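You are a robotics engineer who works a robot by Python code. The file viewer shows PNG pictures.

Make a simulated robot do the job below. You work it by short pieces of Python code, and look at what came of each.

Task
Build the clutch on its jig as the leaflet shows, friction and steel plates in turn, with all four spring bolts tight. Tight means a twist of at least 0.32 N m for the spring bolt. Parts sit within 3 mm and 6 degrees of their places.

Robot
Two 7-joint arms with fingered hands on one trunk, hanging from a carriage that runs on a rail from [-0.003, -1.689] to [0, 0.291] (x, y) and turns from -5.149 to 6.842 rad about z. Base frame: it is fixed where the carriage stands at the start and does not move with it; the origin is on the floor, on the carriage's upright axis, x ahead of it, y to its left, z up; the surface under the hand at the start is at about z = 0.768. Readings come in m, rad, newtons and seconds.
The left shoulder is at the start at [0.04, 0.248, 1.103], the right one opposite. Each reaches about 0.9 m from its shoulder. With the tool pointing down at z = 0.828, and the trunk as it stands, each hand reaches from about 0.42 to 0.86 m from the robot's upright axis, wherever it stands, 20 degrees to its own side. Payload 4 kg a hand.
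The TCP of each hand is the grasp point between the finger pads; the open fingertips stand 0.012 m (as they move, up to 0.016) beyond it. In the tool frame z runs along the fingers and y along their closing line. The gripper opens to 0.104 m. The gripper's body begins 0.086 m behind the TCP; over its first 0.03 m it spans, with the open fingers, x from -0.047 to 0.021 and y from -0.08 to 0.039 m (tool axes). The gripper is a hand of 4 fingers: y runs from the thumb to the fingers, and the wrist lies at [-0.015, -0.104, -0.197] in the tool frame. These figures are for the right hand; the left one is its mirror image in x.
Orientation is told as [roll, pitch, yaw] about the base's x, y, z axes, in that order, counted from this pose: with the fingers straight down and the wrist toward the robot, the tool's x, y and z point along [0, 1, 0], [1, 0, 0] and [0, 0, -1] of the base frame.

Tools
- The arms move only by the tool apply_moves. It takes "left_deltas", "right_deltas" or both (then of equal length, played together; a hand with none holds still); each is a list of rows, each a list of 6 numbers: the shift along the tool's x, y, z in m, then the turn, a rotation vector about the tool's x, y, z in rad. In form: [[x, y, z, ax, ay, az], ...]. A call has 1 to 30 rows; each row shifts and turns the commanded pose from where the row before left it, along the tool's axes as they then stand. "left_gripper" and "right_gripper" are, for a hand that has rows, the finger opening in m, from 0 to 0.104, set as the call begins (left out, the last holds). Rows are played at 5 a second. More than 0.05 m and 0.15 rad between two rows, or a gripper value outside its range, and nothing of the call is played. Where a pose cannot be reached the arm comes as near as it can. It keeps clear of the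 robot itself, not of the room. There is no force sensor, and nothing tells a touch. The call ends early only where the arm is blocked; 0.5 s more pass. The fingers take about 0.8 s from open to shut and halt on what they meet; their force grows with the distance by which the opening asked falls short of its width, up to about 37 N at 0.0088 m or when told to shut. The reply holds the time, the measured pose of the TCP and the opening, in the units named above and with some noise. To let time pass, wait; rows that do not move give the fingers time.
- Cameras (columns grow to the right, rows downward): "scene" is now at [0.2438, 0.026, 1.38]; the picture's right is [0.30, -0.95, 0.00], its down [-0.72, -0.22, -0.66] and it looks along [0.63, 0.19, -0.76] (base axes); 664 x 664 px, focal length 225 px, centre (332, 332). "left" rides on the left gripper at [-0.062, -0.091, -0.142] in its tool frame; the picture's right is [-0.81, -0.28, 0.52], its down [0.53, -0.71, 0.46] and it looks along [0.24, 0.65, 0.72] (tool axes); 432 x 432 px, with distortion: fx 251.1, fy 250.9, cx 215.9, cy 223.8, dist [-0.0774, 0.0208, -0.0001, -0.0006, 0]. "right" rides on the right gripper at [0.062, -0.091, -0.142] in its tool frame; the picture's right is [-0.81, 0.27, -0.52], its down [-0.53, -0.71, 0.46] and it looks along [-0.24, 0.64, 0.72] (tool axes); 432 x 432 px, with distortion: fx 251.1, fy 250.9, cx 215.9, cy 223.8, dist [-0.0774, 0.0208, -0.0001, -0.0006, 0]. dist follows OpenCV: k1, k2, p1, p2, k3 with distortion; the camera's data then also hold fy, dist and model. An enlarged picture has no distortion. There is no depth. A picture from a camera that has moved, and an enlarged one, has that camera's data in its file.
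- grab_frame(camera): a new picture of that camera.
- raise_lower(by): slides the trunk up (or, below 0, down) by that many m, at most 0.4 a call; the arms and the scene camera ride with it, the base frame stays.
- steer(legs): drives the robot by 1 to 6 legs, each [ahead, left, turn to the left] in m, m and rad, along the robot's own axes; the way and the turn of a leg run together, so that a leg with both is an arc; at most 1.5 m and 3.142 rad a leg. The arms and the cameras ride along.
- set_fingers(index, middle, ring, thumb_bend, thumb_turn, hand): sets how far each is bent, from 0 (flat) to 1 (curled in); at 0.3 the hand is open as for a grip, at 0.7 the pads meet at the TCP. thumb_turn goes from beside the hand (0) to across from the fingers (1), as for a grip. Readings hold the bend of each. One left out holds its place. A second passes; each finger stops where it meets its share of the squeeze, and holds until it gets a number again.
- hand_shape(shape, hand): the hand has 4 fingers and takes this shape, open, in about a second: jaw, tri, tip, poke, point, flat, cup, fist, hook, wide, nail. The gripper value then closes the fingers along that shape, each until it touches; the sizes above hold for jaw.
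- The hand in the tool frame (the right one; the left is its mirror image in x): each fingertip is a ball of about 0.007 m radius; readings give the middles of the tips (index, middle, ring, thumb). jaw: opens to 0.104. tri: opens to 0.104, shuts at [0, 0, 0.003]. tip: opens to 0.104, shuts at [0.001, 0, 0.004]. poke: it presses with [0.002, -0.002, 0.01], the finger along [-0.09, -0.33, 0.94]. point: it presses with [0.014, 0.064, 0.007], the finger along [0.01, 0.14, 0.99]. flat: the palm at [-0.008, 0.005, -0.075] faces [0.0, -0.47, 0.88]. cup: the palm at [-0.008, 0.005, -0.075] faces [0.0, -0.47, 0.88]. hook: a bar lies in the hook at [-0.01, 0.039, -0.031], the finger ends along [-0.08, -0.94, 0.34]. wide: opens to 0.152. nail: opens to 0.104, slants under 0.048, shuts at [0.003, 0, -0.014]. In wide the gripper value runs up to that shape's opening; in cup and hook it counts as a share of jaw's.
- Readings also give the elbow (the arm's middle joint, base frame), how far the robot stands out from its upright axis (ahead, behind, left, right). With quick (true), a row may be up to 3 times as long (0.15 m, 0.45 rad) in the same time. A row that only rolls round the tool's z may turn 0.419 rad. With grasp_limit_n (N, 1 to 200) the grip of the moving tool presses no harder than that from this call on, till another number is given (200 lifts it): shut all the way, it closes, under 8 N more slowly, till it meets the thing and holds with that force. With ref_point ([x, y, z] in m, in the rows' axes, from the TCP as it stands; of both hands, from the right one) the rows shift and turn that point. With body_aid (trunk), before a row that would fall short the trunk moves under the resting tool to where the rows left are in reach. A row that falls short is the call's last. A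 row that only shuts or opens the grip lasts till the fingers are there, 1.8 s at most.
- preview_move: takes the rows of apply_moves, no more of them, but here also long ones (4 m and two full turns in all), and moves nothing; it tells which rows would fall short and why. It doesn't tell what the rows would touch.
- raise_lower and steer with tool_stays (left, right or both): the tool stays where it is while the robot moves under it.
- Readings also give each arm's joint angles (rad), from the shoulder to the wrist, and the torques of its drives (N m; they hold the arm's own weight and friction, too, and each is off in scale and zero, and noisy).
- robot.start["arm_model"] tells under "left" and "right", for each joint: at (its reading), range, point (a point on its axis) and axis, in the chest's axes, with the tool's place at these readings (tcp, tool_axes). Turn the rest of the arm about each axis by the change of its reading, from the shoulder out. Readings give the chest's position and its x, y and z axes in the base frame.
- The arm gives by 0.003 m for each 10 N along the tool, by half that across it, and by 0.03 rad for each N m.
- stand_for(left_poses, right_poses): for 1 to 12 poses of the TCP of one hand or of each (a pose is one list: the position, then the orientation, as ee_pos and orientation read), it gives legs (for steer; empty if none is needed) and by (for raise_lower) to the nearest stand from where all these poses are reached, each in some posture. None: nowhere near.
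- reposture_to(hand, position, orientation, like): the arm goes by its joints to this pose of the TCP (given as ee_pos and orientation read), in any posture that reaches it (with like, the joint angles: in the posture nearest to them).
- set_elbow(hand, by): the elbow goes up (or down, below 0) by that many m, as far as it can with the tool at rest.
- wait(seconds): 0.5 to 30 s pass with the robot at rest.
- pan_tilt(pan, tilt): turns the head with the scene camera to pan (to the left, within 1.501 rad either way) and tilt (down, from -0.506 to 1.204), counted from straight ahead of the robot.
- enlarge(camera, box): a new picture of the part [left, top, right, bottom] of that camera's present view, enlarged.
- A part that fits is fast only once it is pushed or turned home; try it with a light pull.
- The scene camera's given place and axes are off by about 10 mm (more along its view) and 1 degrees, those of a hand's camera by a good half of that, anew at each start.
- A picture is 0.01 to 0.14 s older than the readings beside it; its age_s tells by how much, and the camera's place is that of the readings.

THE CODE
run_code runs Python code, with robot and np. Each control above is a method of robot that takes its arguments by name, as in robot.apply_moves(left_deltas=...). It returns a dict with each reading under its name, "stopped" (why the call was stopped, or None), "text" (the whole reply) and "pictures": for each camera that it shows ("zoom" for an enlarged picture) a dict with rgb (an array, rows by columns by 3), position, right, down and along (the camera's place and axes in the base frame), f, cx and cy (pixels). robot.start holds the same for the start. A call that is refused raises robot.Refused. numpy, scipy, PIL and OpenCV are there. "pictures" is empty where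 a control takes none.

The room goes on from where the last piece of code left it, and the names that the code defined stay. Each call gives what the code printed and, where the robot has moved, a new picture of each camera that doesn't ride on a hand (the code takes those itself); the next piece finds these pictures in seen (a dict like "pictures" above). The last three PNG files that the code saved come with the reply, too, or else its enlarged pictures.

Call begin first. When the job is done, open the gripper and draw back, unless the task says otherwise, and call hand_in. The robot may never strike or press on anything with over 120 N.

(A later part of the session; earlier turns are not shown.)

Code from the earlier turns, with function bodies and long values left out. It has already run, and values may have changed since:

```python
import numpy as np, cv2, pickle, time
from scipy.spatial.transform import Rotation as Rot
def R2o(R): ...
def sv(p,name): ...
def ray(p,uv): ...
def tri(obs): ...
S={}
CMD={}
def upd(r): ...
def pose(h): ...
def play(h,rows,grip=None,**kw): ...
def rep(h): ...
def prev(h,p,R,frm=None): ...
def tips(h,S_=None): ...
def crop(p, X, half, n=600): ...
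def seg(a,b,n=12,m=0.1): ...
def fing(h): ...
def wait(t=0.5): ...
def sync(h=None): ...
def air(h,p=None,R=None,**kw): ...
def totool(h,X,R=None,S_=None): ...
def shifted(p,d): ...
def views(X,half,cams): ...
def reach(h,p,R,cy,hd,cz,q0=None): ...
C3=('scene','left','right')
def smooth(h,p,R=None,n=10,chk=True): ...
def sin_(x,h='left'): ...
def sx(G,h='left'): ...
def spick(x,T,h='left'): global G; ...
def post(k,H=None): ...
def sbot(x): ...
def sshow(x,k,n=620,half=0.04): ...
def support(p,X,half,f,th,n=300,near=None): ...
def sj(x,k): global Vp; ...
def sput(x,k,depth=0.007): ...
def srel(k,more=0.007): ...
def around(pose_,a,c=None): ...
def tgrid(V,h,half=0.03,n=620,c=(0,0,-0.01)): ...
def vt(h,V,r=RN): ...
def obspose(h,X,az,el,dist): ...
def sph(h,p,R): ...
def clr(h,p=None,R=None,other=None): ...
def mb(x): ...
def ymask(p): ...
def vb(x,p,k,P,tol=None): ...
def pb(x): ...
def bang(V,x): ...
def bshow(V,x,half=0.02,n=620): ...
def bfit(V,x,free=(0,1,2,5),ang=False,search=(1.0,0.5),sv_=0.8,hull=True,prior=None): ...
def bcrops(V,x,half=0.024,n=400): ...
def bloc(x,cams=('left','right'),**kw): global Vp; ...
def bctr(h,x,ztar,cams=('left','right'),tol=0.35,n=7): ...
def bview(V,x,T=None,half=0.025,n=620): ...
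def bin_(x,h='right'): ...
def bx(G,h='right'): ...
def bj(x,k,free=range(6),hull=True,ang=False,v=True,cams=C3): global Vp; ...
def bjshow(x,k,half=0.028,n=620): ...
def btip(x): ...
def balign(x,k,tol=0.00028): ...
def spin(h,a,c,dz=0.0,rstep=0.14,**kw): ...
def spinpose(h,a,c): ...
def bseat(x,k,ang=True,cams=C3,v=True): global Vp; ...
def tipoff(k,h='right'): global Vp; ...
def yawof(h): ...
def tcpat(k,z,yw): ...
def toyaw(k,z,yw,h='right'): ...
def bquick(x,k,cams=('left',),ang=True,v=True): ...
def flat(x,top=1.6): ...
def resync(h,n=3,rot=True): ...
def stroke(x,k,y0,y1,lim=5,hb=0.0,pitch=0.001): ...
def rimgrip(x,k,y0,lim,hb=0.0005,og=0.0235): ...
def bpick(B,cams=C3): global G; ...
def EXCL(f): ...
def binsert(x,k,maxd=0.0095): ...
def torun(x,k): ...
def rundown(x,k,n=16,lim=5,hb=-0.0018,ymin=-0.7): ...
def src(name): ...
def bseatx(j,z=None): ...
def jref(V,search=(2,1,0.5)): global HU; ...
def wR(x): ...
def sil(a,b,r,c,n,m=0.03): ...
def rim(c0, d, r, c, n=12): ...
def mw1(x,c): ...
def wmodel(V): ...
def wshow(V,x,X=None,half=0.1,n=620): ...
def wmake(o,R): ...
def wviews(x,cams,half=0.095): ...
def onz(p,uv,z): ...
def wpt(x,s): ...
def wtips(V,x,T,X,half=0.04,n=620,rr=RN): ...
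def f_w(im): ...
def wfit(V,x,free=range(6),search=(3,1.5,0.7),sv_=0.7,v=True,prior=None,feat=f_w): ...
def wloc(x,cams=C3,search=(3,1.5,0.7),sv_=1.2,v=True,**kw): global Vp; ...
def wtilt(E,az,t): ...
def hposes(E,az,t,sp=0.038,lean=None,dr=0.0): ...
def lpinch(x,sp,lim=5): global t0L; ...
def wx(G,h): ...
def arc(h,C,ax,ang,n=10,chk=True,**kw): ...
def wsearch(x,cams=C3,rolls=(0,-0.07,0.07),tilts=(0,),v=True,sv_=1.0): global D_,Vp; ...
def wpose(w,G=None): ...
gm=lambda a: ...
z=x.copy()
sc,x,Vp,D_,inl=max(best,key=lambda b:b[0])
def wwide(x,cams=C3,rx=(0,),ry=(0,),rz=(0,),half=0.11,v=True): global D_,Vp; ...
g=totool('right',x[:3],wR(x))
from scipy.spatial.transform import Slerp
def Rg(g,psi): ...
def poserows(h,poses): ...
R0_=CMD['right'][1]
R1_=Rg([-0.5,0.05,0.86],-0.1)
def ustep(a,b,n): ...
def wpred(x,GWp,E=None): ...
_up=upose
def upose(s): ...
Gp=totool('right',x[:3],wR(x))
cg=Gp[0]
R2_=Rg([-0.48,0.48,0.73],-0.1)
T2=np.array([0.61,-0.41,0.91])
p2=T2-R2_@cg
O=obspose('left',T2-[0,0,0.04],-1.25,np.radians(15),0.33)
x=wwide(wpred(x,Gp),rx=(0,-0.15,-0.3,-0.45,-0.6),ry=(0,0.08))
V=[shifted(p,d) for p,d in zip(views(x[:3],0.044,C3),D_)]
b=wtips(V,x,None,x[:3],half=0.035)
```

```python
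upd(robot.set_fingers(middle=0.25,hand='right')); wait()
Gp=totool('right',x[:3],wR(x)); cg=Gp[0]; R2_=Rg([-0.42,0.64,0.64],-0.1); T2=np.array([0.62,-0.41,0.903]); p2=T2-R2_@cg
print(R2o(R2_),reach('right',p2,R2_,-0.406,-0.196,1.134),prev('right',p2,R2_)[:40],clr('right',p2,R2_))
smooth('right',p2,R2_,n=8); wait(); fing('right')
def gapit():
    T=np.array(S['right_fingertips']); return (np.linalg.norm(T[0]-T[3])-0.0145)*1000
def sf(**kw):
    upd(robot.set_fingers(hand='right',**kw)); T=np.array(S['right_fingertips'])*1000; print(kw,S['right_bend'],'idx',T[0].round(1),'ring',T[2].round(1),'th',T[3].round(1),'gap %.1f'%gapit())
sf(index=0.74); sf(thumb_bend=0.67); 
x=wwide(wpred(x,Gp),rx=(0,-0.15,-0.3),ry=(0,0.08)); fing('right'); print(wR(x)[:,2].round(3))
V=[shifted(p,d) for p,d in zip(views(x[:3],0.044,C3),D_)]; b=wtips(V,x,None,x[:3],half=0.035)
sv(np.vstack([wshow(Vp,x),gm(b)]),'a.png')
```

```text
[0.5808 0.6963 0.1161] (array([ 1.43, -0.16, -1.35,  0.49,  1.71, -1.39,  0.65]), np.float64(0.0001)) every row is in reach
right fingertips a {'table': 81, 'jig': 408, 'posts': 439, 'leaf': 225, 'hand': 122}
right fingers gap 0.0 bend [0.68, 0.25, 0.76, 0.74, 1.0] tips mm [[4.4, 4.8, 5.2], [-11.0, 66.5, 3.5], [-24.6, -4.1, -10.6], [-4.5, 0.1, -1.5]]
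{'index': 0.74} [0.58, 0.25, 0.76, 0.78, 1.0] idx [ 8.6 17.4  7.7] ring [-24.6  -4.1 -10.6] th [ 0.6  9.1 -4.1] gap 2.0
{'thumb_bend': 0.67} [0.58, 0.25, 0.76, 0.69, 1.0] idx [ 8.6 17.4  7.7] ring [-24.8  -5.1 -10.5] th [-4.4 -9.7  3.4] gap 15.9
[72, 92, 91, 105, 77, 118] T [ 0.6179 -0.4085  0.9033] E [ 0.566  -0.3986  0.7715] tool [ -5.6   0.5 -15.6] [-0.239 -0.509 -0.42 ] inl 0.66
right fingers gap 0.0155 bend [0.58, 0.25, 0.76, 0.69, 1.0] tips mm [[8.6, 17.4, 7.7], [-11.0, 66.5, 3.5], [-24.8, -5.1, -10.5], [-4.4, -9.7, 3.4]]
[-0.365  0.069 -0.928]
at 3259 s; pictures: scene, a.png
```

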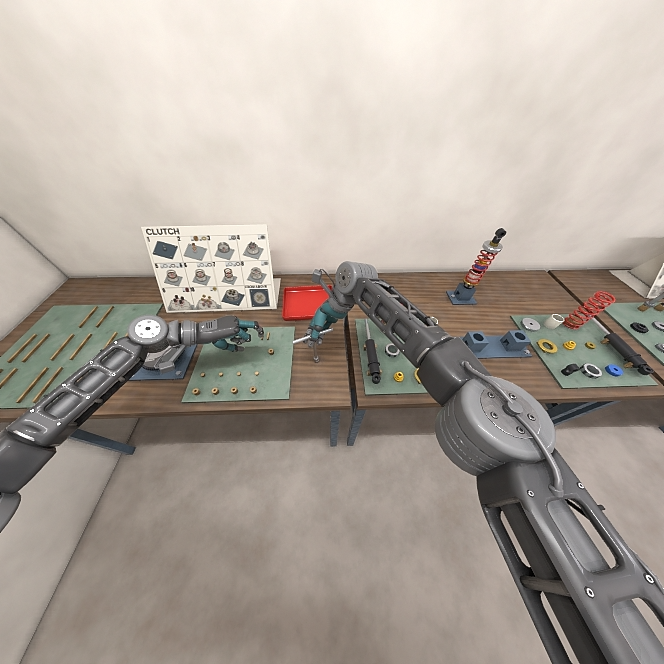

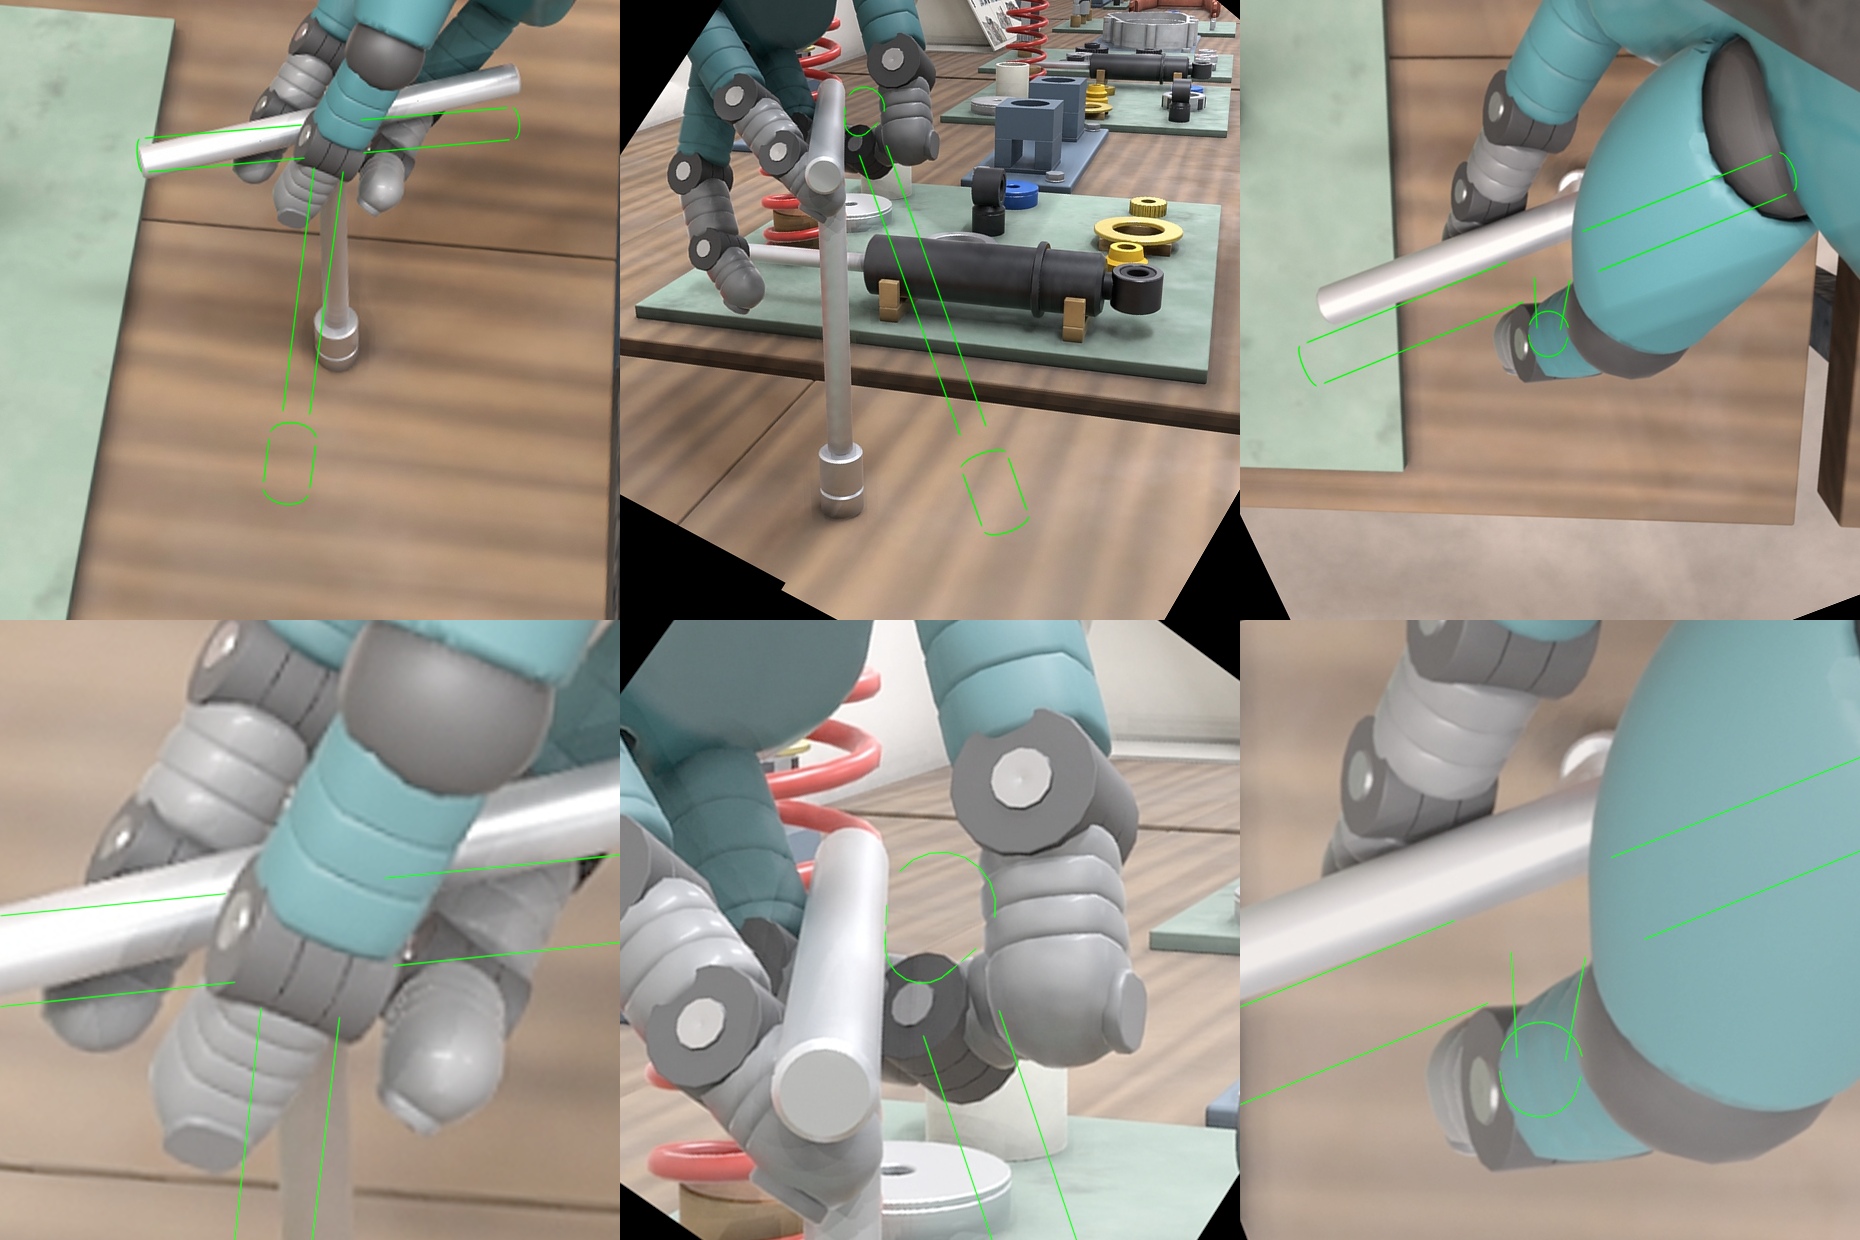

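```python
u=np.array([-0.25,0.96,0.08]); d=np.array([0.0,-0.08,-1]); d/=np.linalg.norm(d); u-=d*(u@d); u/=np.linalg.norm(u)
z=wmake([0.63,-0.411,0.902],np.c_[u,np.cross(d,u),d]); x=wwide(z,rx=(-0.05,0.05),ry=(-0.05,0.05),rz=(0,0.1)); print(wR(x).round(3)); g=totool('right',x[:3],wR(x)); print(g[1].round(2)); print('g tool',(pose('right')[1].T@[0,0,-1]).round(2))
V=[shifted(p,d) for p,d in zip(views(x[:3],0.044,C3),D_)]; b=wtips(V,x,None,x[:3],half=0.035)
sv(np.vstack([wshow(Vp,x),gm(b)]),'a.png')
```

```text
<string>:6: RuntimeWarning: invalid value encountered in sqrt
Traceback (most recent call last):
  File "code332", line 2, in <module>
    z=wmake([0.63,-0.411,0.902],np.c_[u,np.cross(d,u),d]); x=wwide(z,rx=(-0.05,0.05),ry=(-0.05,0.05),rz=(0,0.1)); print(wR(x).round(3)); g=totool('right',x[:3],wR(x)); print(g[1].round(2)); print('g tool',(pose('right')[1].T@[0,0,-1]).round(2))
                                                             ~~~~~^^^^^^^^^^^^^^^^^^^^^^^^^^^^^^^^^^^^^^^^^^^^^^
  File "code322", line 7, in wwide
    y=x.copy(); y[3:6]=Rot.from_matrix(wR(x)@Rot.from_rotvec([a,b,c]).as_matrix()).as_rotvec(); y,W_=wfit(V,y,search=(6,3.5,2,1.2,0.6),v=False,sv_=1.0); best.append((wfit.inl*wfit.n,y,W_,jfit.D.copy(),wfit.inl))
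                                                                                                     ~~~~^^^^^^^^^^^^^^^^^^^^^^^^^^^^^^^^^^^^^^^^^^^^^^
ValueError: arange: cannot compute length
at 3259 s; pictures: 13029_zoom.png, 13030_zoom.png, 13031_zoom.png
```

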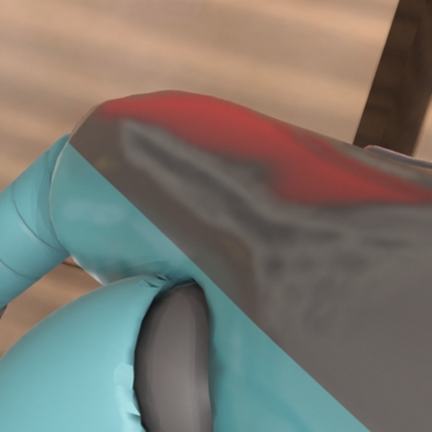

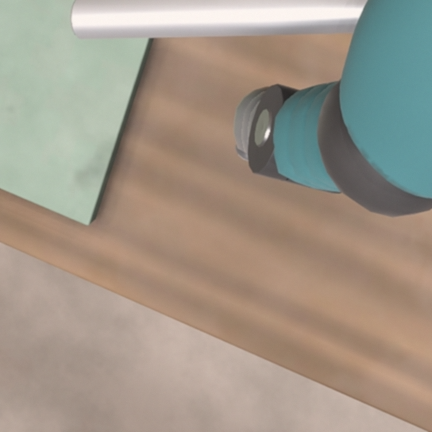

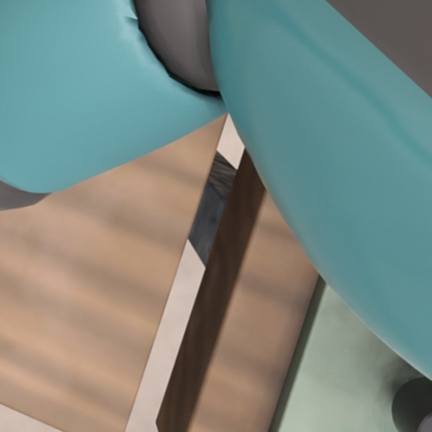

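```python
def sil(a,b,r,c,n,m=0.03):
    d=(b-a)/np.linalg.norm(b-a); v=c-a; v=v-d*(v@d); D=np.linalg.norm(v); v/=D; w=np.cross(d,v); s=min(0.9,r/D)
    return [seg(a+r*(s*v+g*np.sqrt(1-s*s)*w),b+r*(s*v+g*np.sqrt(1-s*s)*w),n,m) for g in(-1,1)]
x=wwide(z,rx=(-0.05,0.05),ry=(-0.05,0.05),rz=(0,0.1)); print(wR(x).round(3)); g=totool('right',x[:3],wR(x)); print(g[1].round(2)); print('g tool',(pose('right')[1].T@[0,0,-1]).round(2))
V=[shifted(p,d) for p,d in zip(views(x[:3],0.044,C3),D_)]; b=wtips(V,x,None,x[:3],half=0.035)
sv(np.vstack([wshow(Vp,x),gm(b)]),'a.png')
```

```text
[179, 137, 247, 150, 91, 55, 242, 198] T [ 0.6301 -0.4131  0.9016] E [ 0.6289 -0.4092  0.7597] tool [ -7.2  10.5 -24. ] [-0.599 -0.61  -0.447] inl 0.67
[[-0.355  0.935 -0.009]
 [ 0.934  0.355  0.027]
 [ 0.029  0.002 -1.   ]]
[[ 0.74  0.55 -0.4 ]
 [-0.21  0.74  0.64]
 [ 0.64 -0.38  0.66]]
g tool [-0.42  0.64  0.64]
at 3259 s; pictures: a.png
```

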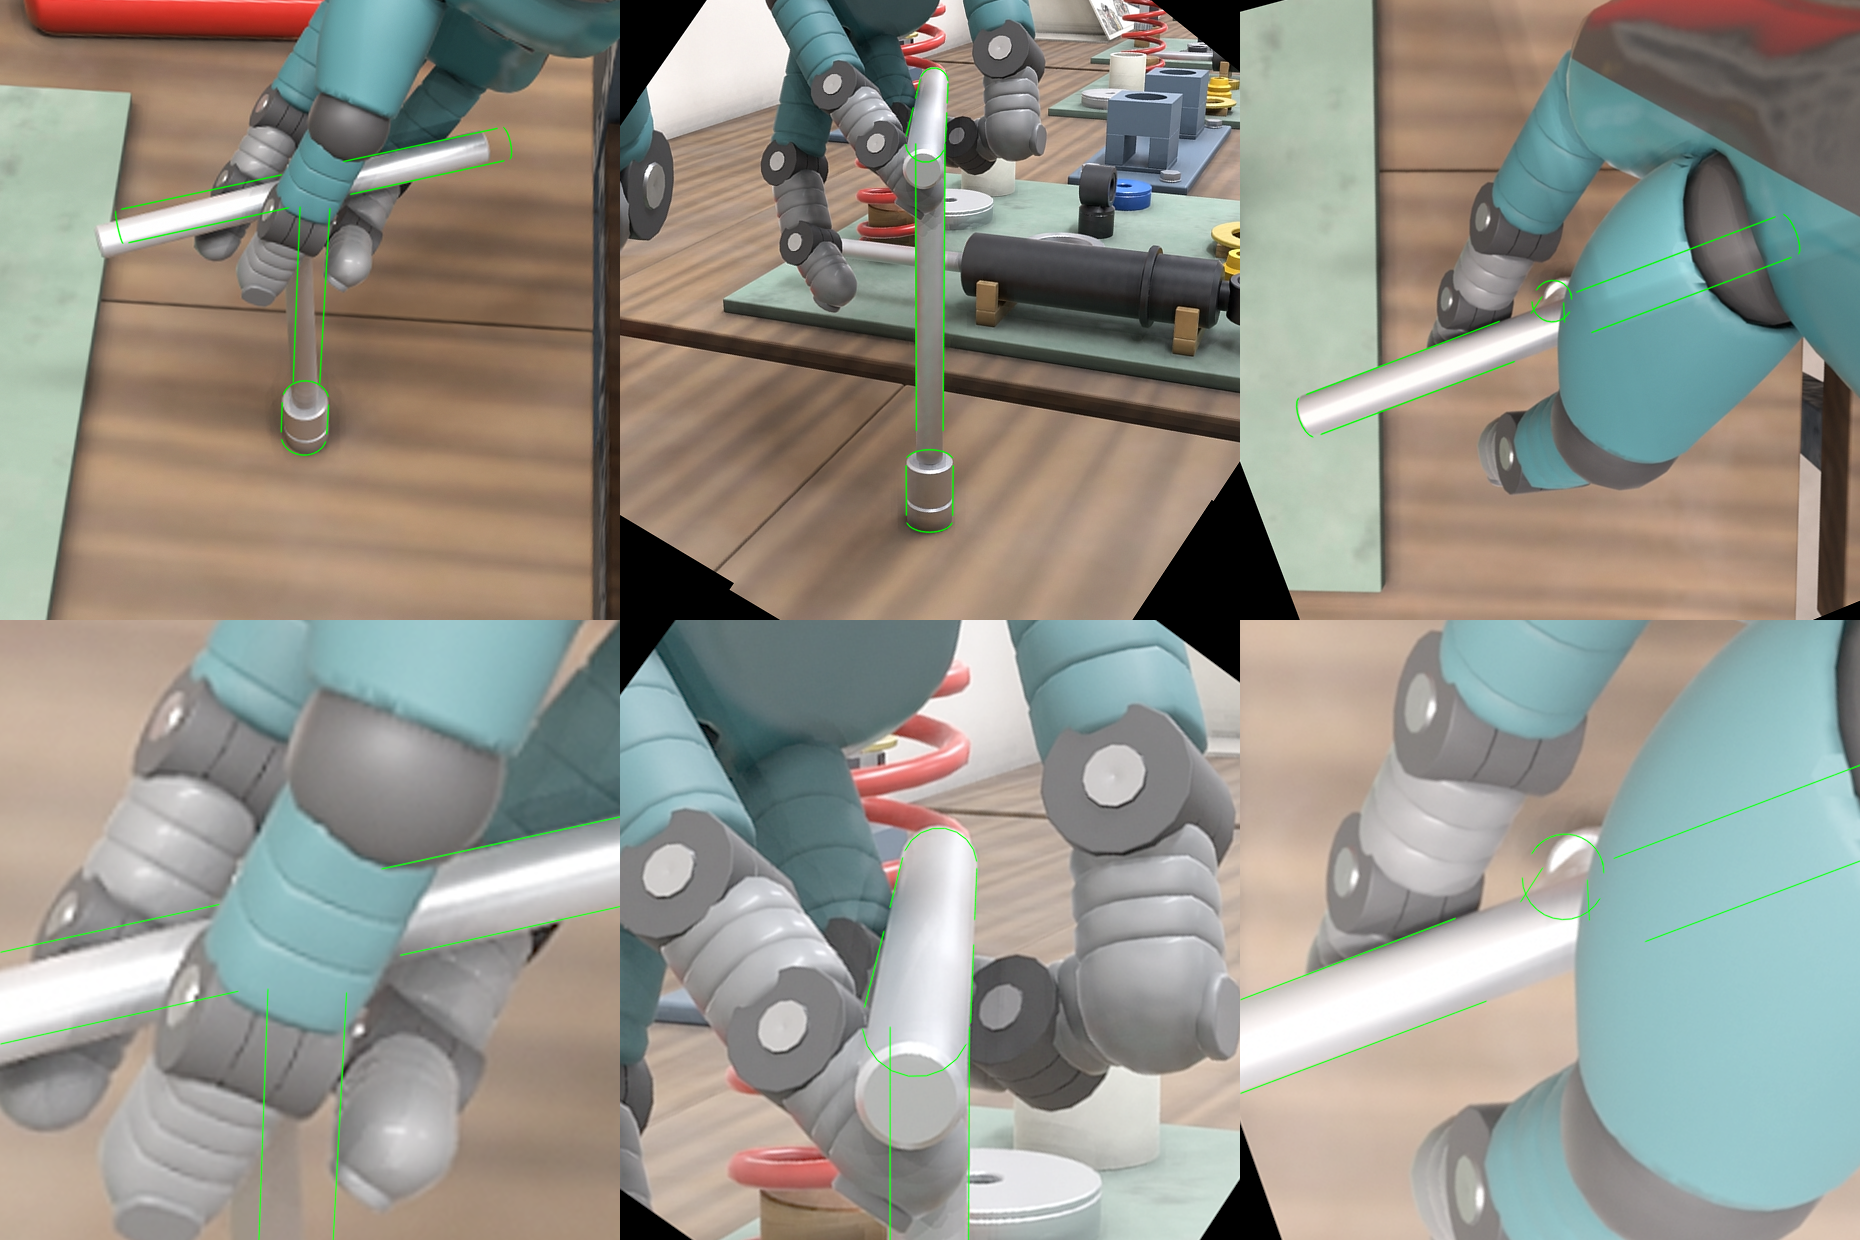

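```python
sf(thumb_bend=0.53)
for b in(0.66,0.72,0.77,0.82): sf(index=b)
wait(); fing('right')
Rt=pose('right')[1]; u=Rt@np.array([0.93,-0.1,0.35]); d=np.array([0.0,0,-1]); d-=u*(u@d)/(u@u); d/=np.linalg.norm(d); u/=np.linalg.norm(u)
z=wmake(pose('right')[0]+Rt@np.array([-0.007,0.006,-0.031]),np.c_[u,np.cross(d,u),d])
V=wviews(z,C3,half=0.11); sv(np.vstack([wshow(V,z),gm(wtips(views(z[:3],0.044,C3),z,None,z[:3],half=0.035))]),'a.png')
```

```text
{'thumb_bend': 0.53} [0.58, 0.25, 0.76, 0.54, 1.0] idx [ 8.6 17.4  7.7] ring [-25.3  -5.3 -11.7] th [ -6.1 -29.6   3.6] gap 34.9
{'index': 0.66} [0.62, 0.25, 0.76, 0.54, 1.0] idx [ 7.2 15.5  4.5] ring [-25.2  -5.7 -11.1] th [ -6.1 -29.6   3.6] gap 32.5
{'index': 0.72} [0.7, 0.25, 0.76, 0.54, 1.0] idx [5.8 6.8 3.2] ring [-25.4  -6.4 -11.5] th [ -6.1 -29.6   3.6] gap 23.8
{'index': 0.77} [0.75, 0.25, 0.75, 0.54, 1.0] idx [ 6.6 -7.1 -2.9] ring [-25.6  -2.9  -7.8] th [ -6.1 -29.6   3.6] gap 12.1
{'index': 0.82} [0.75, 0.25, 0.74, 0.54, 1.0] idx [ 5.7 -3.6 -2.9] ring [-26.   -1.1  -8.2] th [ -6.1 -29.6   3.6] gap 14.8
right fingers gap 0.0139 bend [0.75, 0.25, 0.77, 0.54, 1.0] tips mm [[4.5, -2.7, -3.7], [-11.0, 66.5, 3.5], [-24.6, -8.6, -12.5], [-6.1, -29.6, 3.6]]
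at 3268 s; pictures: scene, a.png
```

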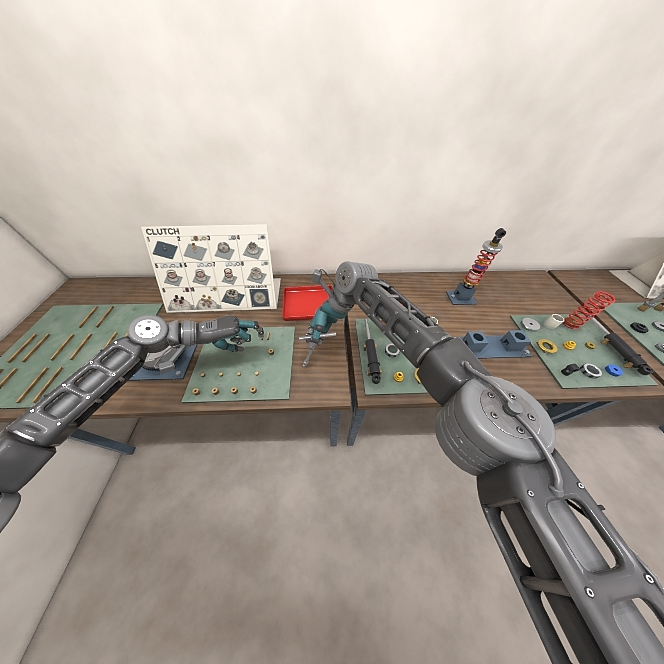

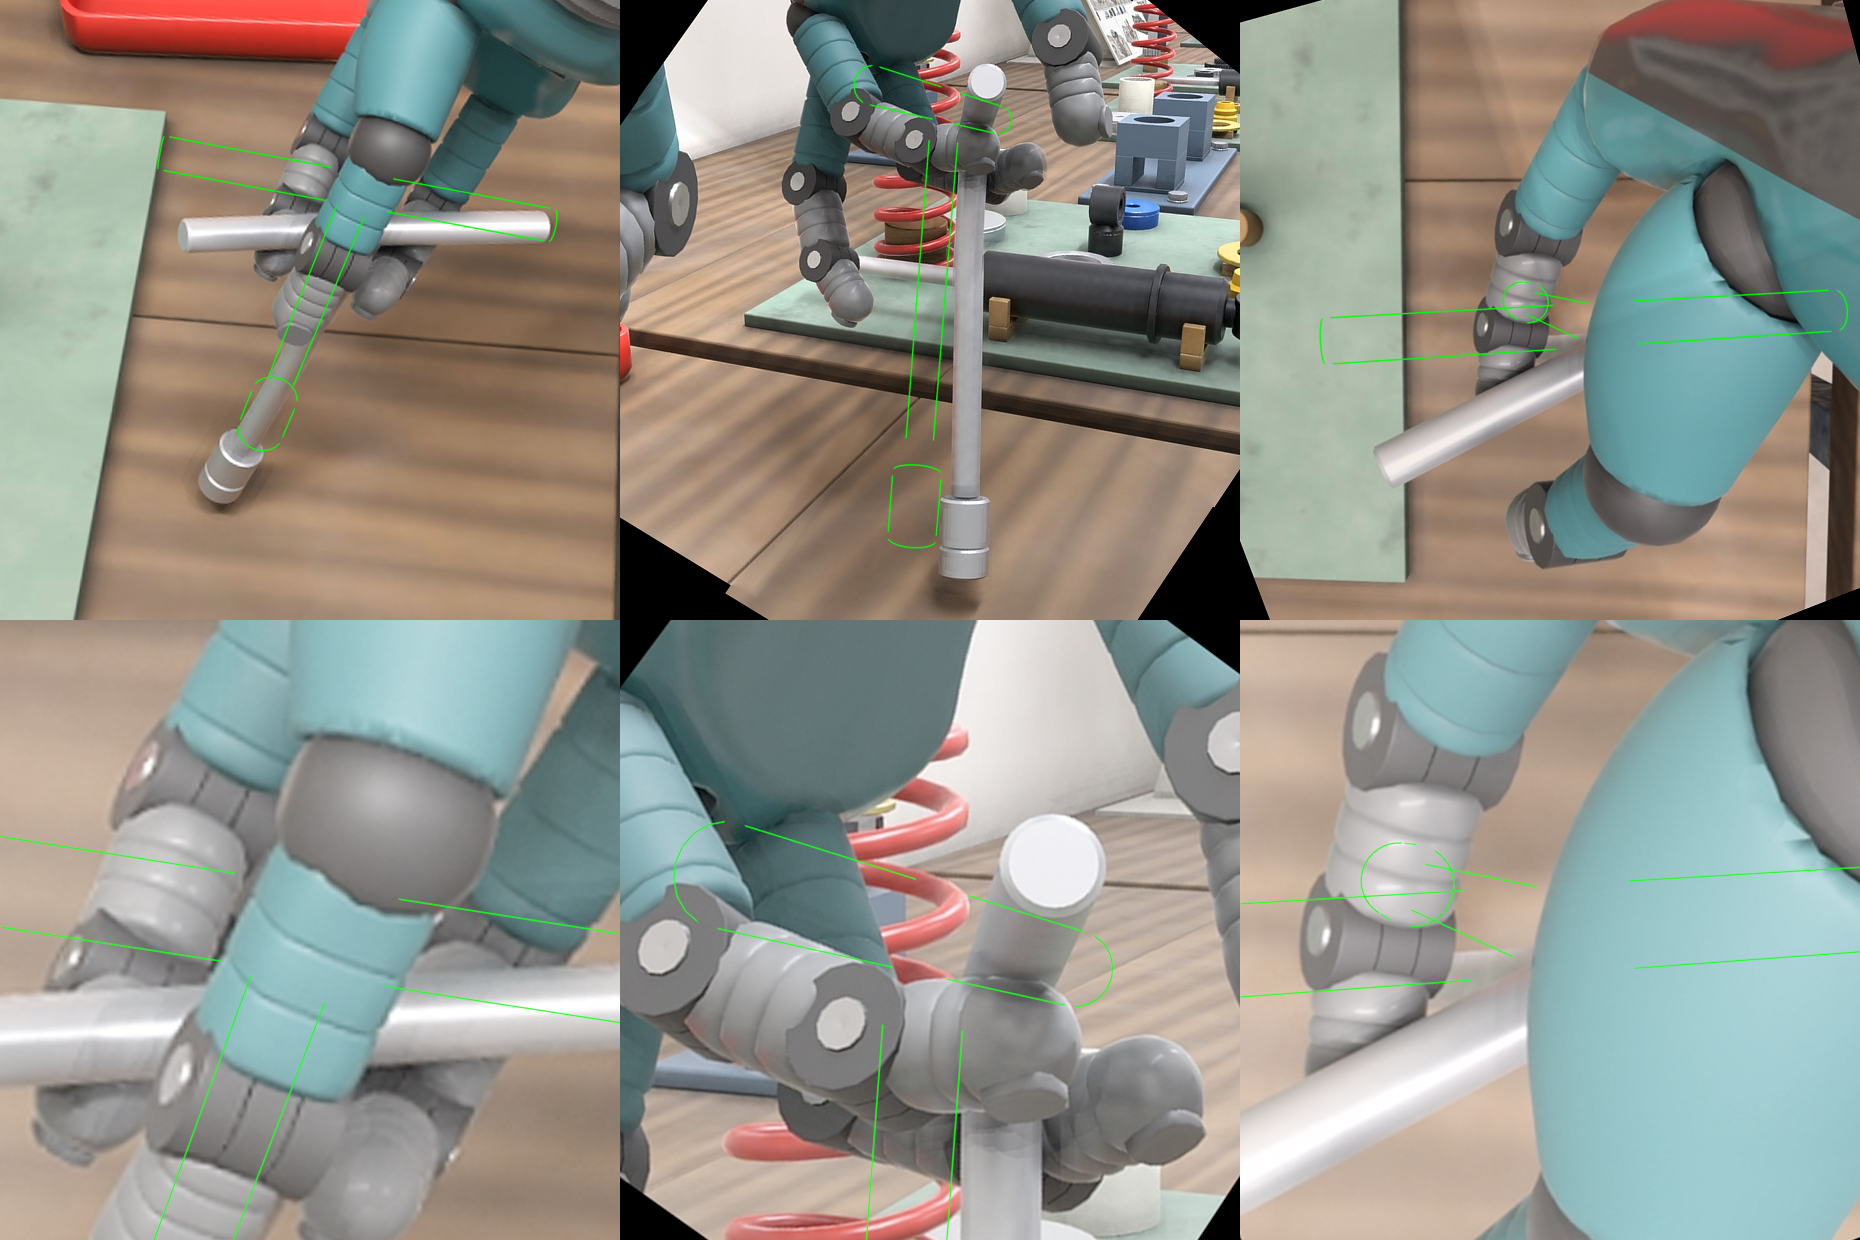

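```python
Xc=z[:3]+wR(z)[:,2]*0.065; Q=[crop(p,Xc,0.1,620) for p in V]
def tr(obs): 
    X,r=tri([(Q[i],np.array(uv,float)) for i,uv in obs]); print(X.round(4),r.round(1)); return X
A=tr([(0,(186,235)),(1,(985-620,82)),(2,(1385-1240,467))]); E=tr([(0,(219,488)),(1,(964-620,574))])
def onray(q,uv,C,r):
    d=ray(q,np.array(uv,float)); o=q['position']-C; b=o@d; disc=b*b-(o@o-r*r); return [q['position']+d*t for t in(-b-np.sqrt(max(disc,0)),-b+np.sqrt(max(disc,0)))]
Bs=onray(Q[0],(549,225),A,0.12); Bb=min(Bs,key=lambda b:abs(np.linalg.norm(b-E)-np.linalg.norm(A-E))); T=(A+Bb)/2; d=E-T; d/=np.linalg.norm(d); u=A-Bb; u-=d*(u@d); u/=np.linalg.norm(u)
x=wwide(wmake(T,np.c_[u,np.cross(d,u),d]),rx=(0,0.03),rz=(0,0.05)); print(wR(x).round(3)); g=totool('right',x[:3],wR(x)); print(g[1].round(2)); fing('right')
V=[shifted(p,d) for p,d in zip(views(x[:3],0.044,C3),D_)]; b=wtips(V,x,tips('right')[[0,2]],x[:3],half=0.035,rr=[0.007]*2)
sv(np.vstack([wshow(Vp,x),gm(b)]),'a.png')
```

```text
[ 0.6001 -0.3703  0.9223] [1.3 1.2 0.9]
[ 0.6056 -0.373   0.77  ] [0.5 0.5]
[298, 293, 294, 294] T [ 0.6241 -0.4213  0.9009] E [ 0.6069 -0.372   0.7689] tool [-16.    5.8 -24.1] [-0.502 -0.294 -0.607] inl 0.78
[[-0.396  0.91  -0.122]
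 [ 0.842  0.413  0.347]
 [ 0.366  0.035 -0.93 ]]
[[ 0.79  0.61 -0.12]
 [-0.47  0.71  0.53]
 [ 0.4  -0.36  0.84]]
right fingers gap 0.0139 bend [0.75, 0.25, 0.77, 0.54, 1.0] tips mm [[4.5, -2.7, -3.7], [-11.0, 66.5, 3.5], [-24.6, -8.6, -12.5], [-6.1, -29.6, 3.6]]
at 3268 s; pictures: a.png
```

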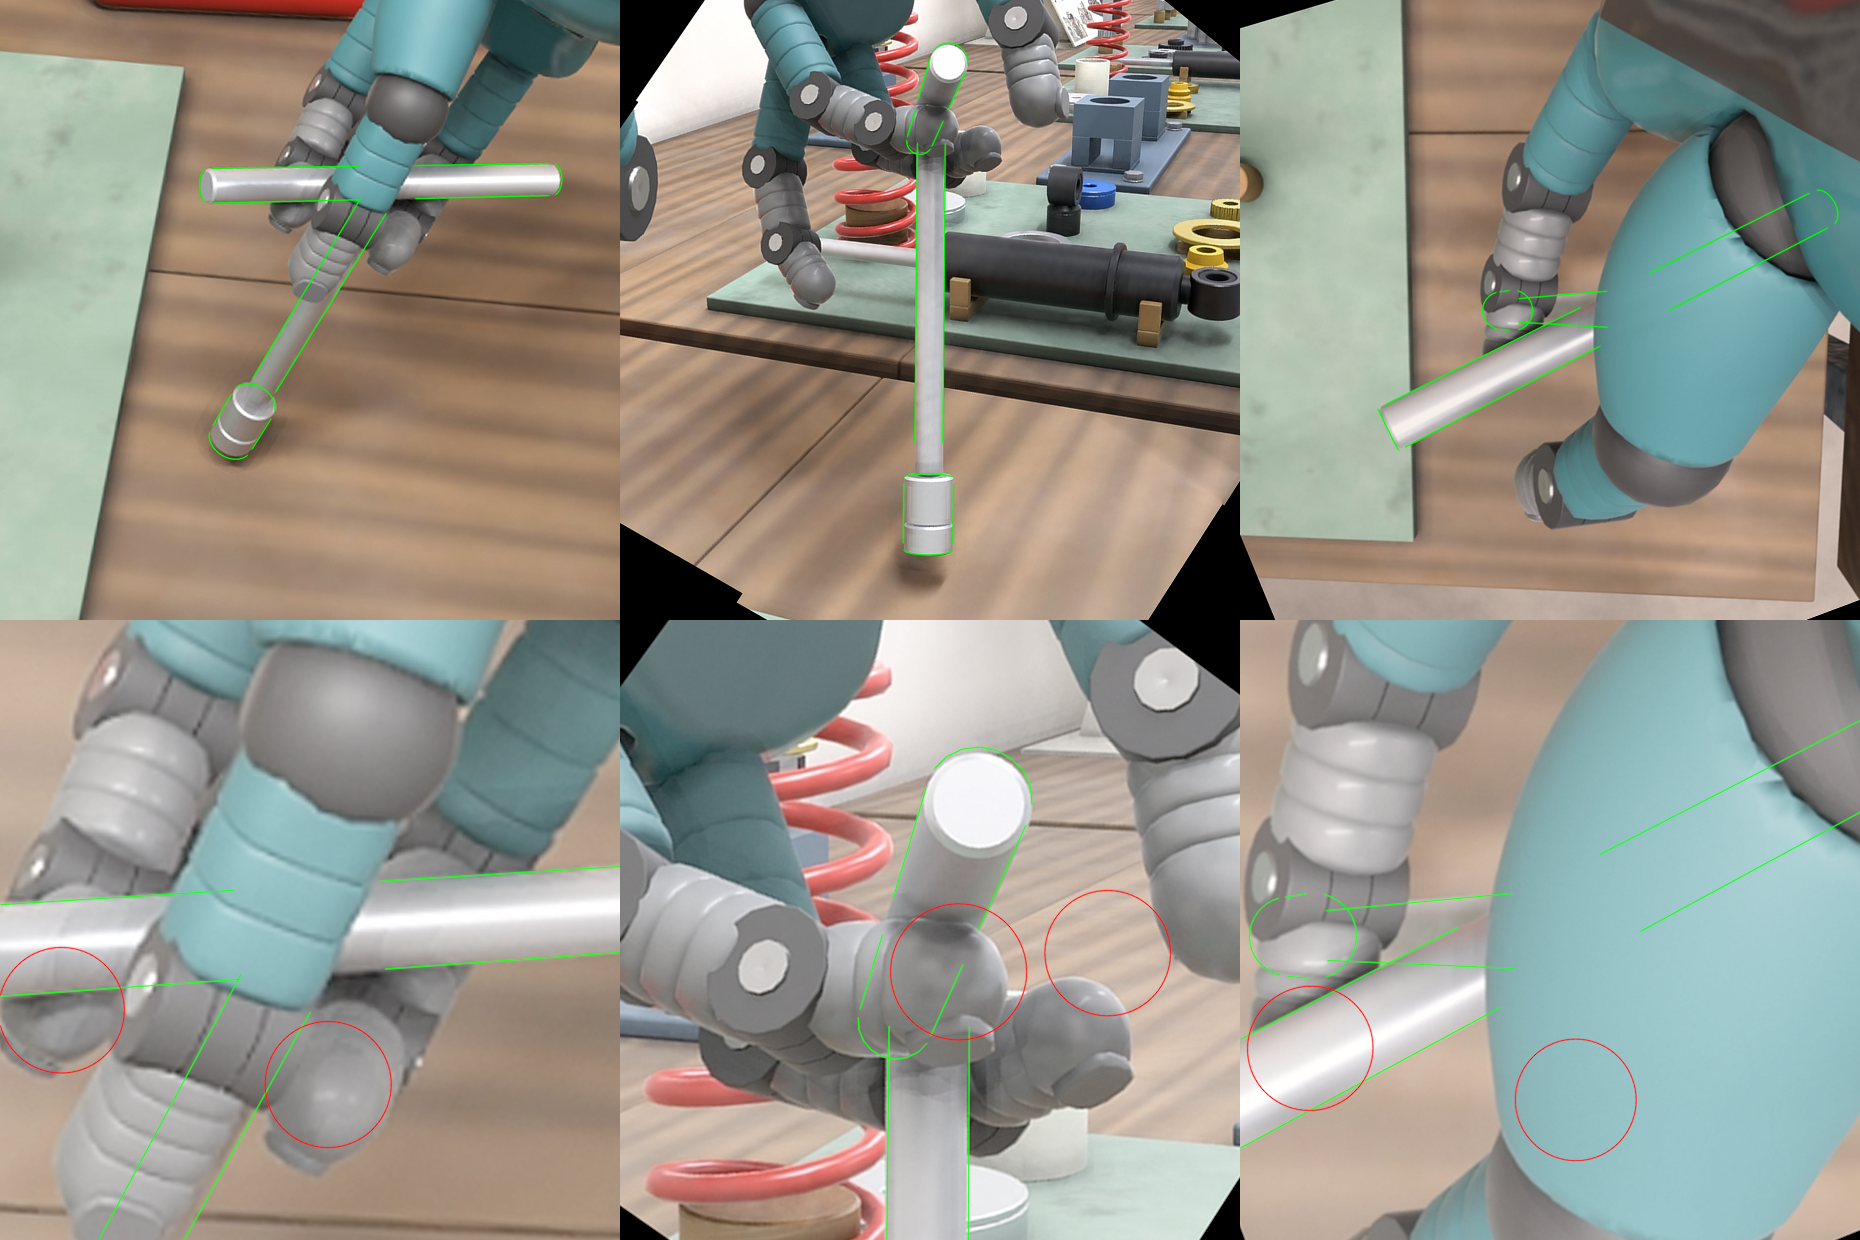

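```python
sf(thumb_bend=0.60); sync(); E=wpt(x,0.142); Gp=totool('right',x[:3],wR(x))
smooth('right',CMD['right'][0]+[0,0,-0.0075],None,n=4); wait(); x=wwide(wpred(x,Gp),rx=(0,0.04),ry=(0,0.04)); fing('right'); Gp=totool('right',x[:3],wR(x)); E=wpt(x,0.142)
dT=np.r_[(E-x[:3])[:2]*0.5,0.0015]; smooth('right',CMD['right'][0]+dT,None,n=8); wait(); x=wwide(wpred(x,Gp,E),rx=(0,0.05),ry=(0,0.05),rz=(0,0.08)); fing('right'); print(wR(x)[:,2].round(3))
V=[shifted(p,d) for p,d in zip(views(x[:3],0.044,C3),D_)]; b=wtips(V,x,tips('right')[[0,2]],x[:3],half=0.035,rr=[0.007]*2)
sv(np.vstack([wshow(Vp,x),gm(b)]),'a.png')
```

```text
{'thumb_bend': 0.6} [0.75, 0.25, 0.75, 0.61, 1.0] idx [ 6.3 -2.2 -4.9] ring [-26.2  -0.9  -8.8] th [ -3.9 -20.5   3.3] gap 8.0
[109, 104, 174, 105] T [ 0.6198 -0.4211  0.8982] E [ 0.6059 -0.3834  0.762 ] tool [-15.4  -0.2 -25.4] [-0.528 -0.366 -0.53 ] inl 0.66
right fingers gap 0.0081 bend [0.75, 0.25, 0.76, 0.61, 1.0] tips mm [[4.0, -0.7, -4.9], [-11.0, 66.5, 3.5], [-25.6, -3.7, -11.5], [-3.9, -20.5, 3.3]]
[236, 254, 193, 236, 82, 88, 93, 84] T [ 0.6117 -0.3995  0.9012] E [ 0.6078 -0.3774  0.761 ] tool [-12.3  -1.4 -23. ] [-0.614 -0.448 -0.389] inl 0.85
right fingers gap 0.0108 bend [0.75, 0.25, 0.76, 0.61, 1.0] tips mm [[4.5, 2.1, -8.9], [-11.0, 66.5, 3.5], [-26.4, -5.1, -9.6], [-3.9, -20.5, 3.3]]
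[-0.028  0.155 -0.987]
at 3274 s; pictures: scene, a.png
```

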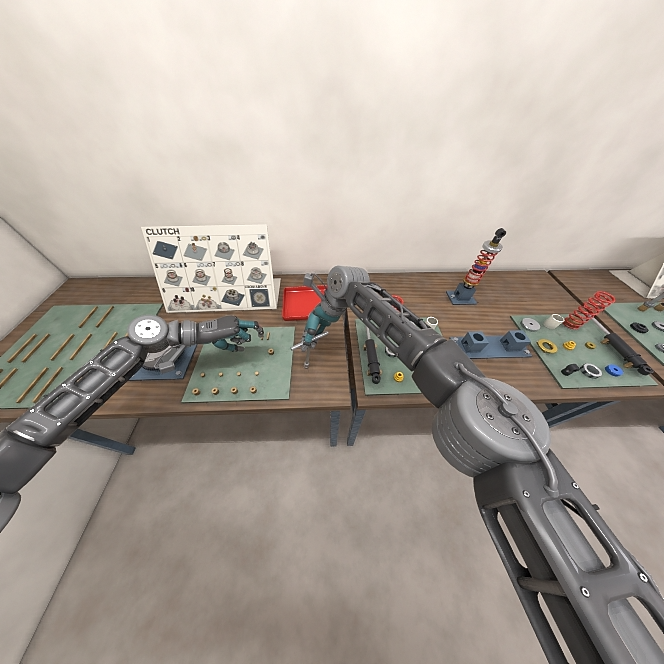

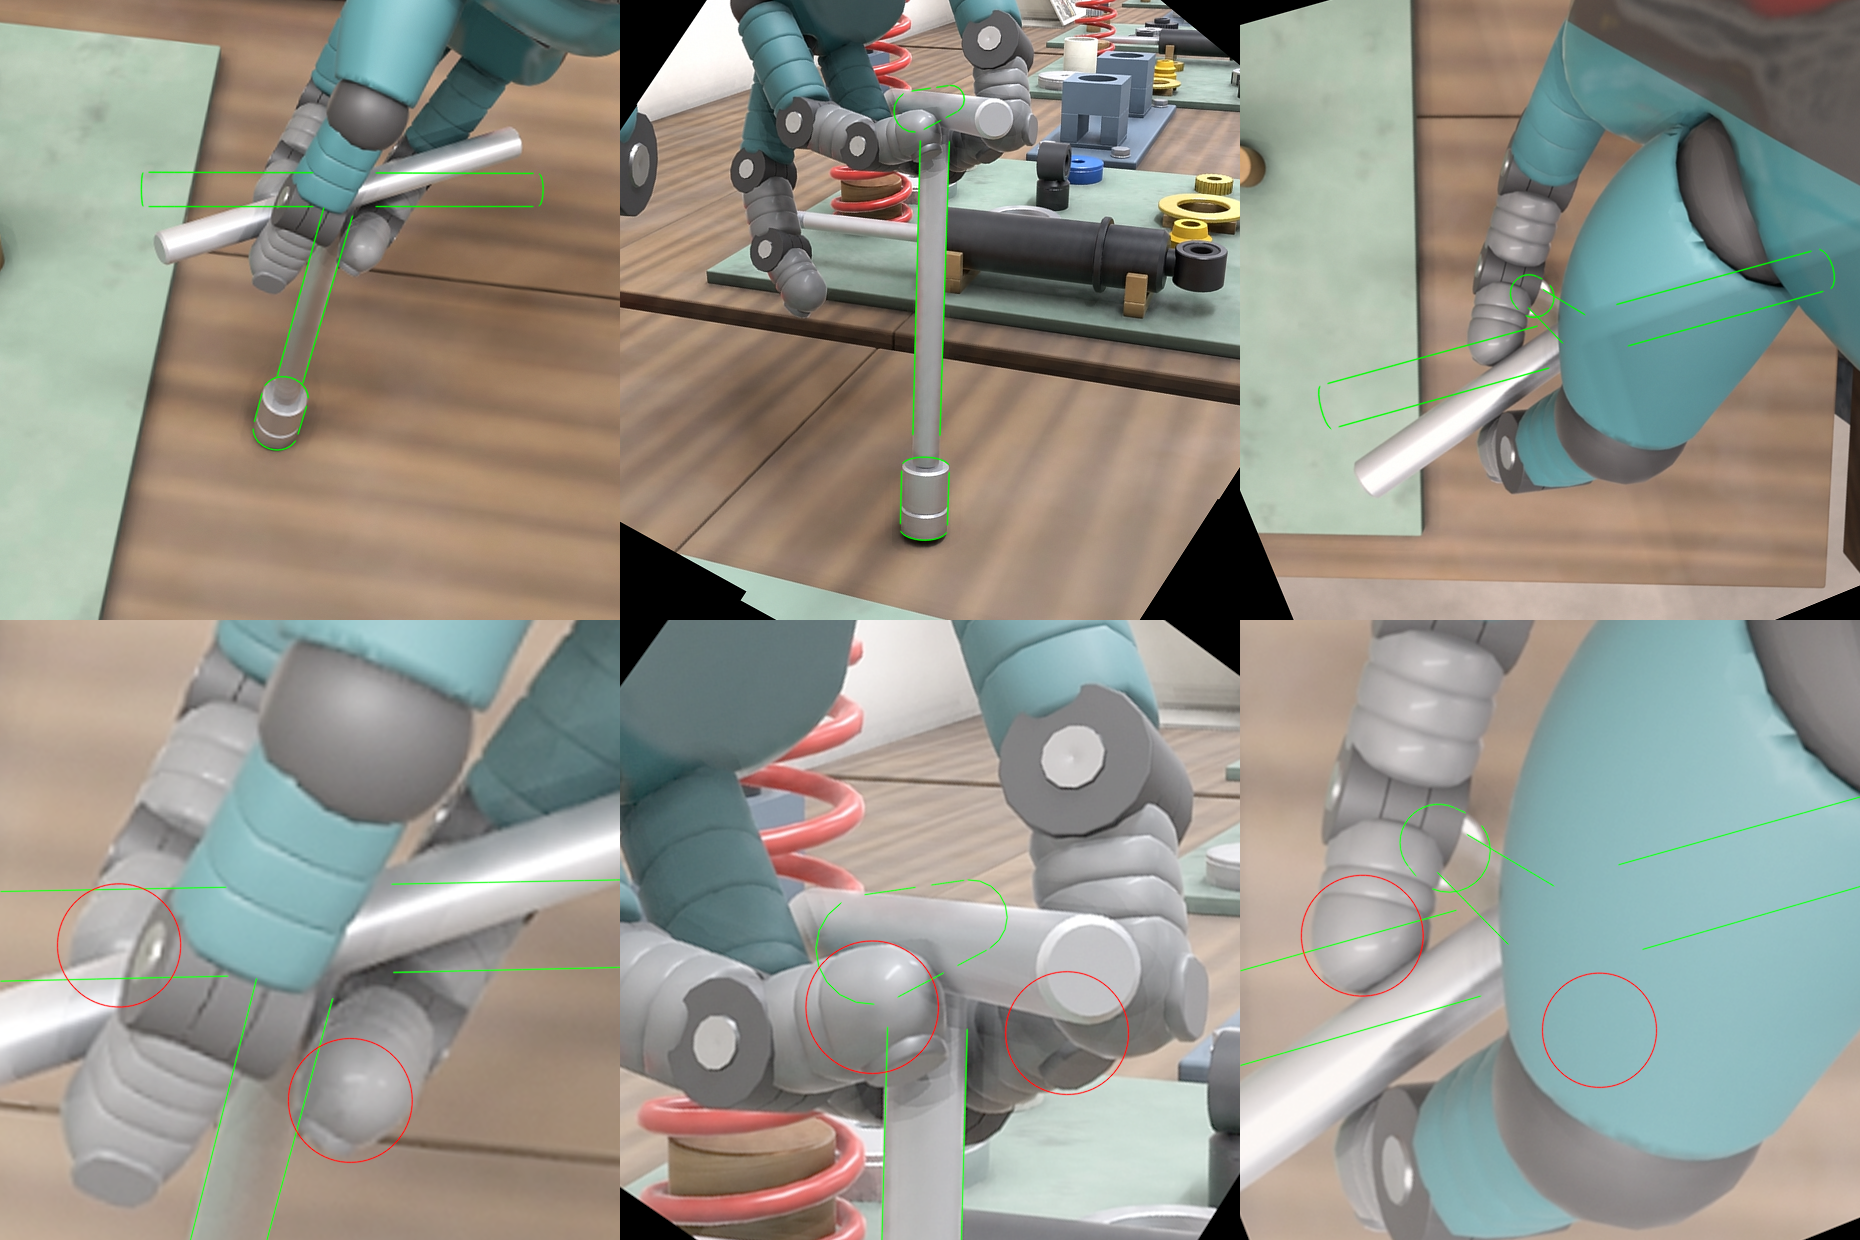

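```python
x=wwide(x,rx=(0,),ry=(0,),rz=(-0.25,-0.35,-0.45)); print(wR(x).round(3)); g=totool('right',x[:3],wR(x)); print(g[1].round(2)); fing('right')
V=[shifted(p,d) for p,d in zip(views(x[:3],0.044,C3),D_)]; b=wtips(V,x,tips('right')[[0,2,3]],x[:3],half=0.035,rr=[0.007]*3)
sv(np.vstack([wshow(Vp,x),gm(b)]),'a.png')
```

```text
[334, 336, 246] T [ 0.6121 -0.3994  0.899 ] E [ 0.6081 -0.3773  0.7587] tool [-13.    0.4 -21.7] [-0.538 -0.553 -0.711] inl 0.80
[[-0.556  0.831 -0.028]
 [ 0.819  0.553  0.156]
 [ 0.145  0.064 -0.987]]
[[ 0.63  0.72 -0.28]
 [-0.45  0.64  0.62]
 [ 0.63 -0.27  0.73]]
right fingers gap 0.0108 bend [0.75, 0.25, 0.76, 0.61, 1.0] tips mm [[4.5, 2.1, -8.9], [-11.0, 66.5, 3.5], [-26.4, -5.1, -9.6], [-3.9, -20.5, 3.3]]
at 3274 s; pictures: a.png
```

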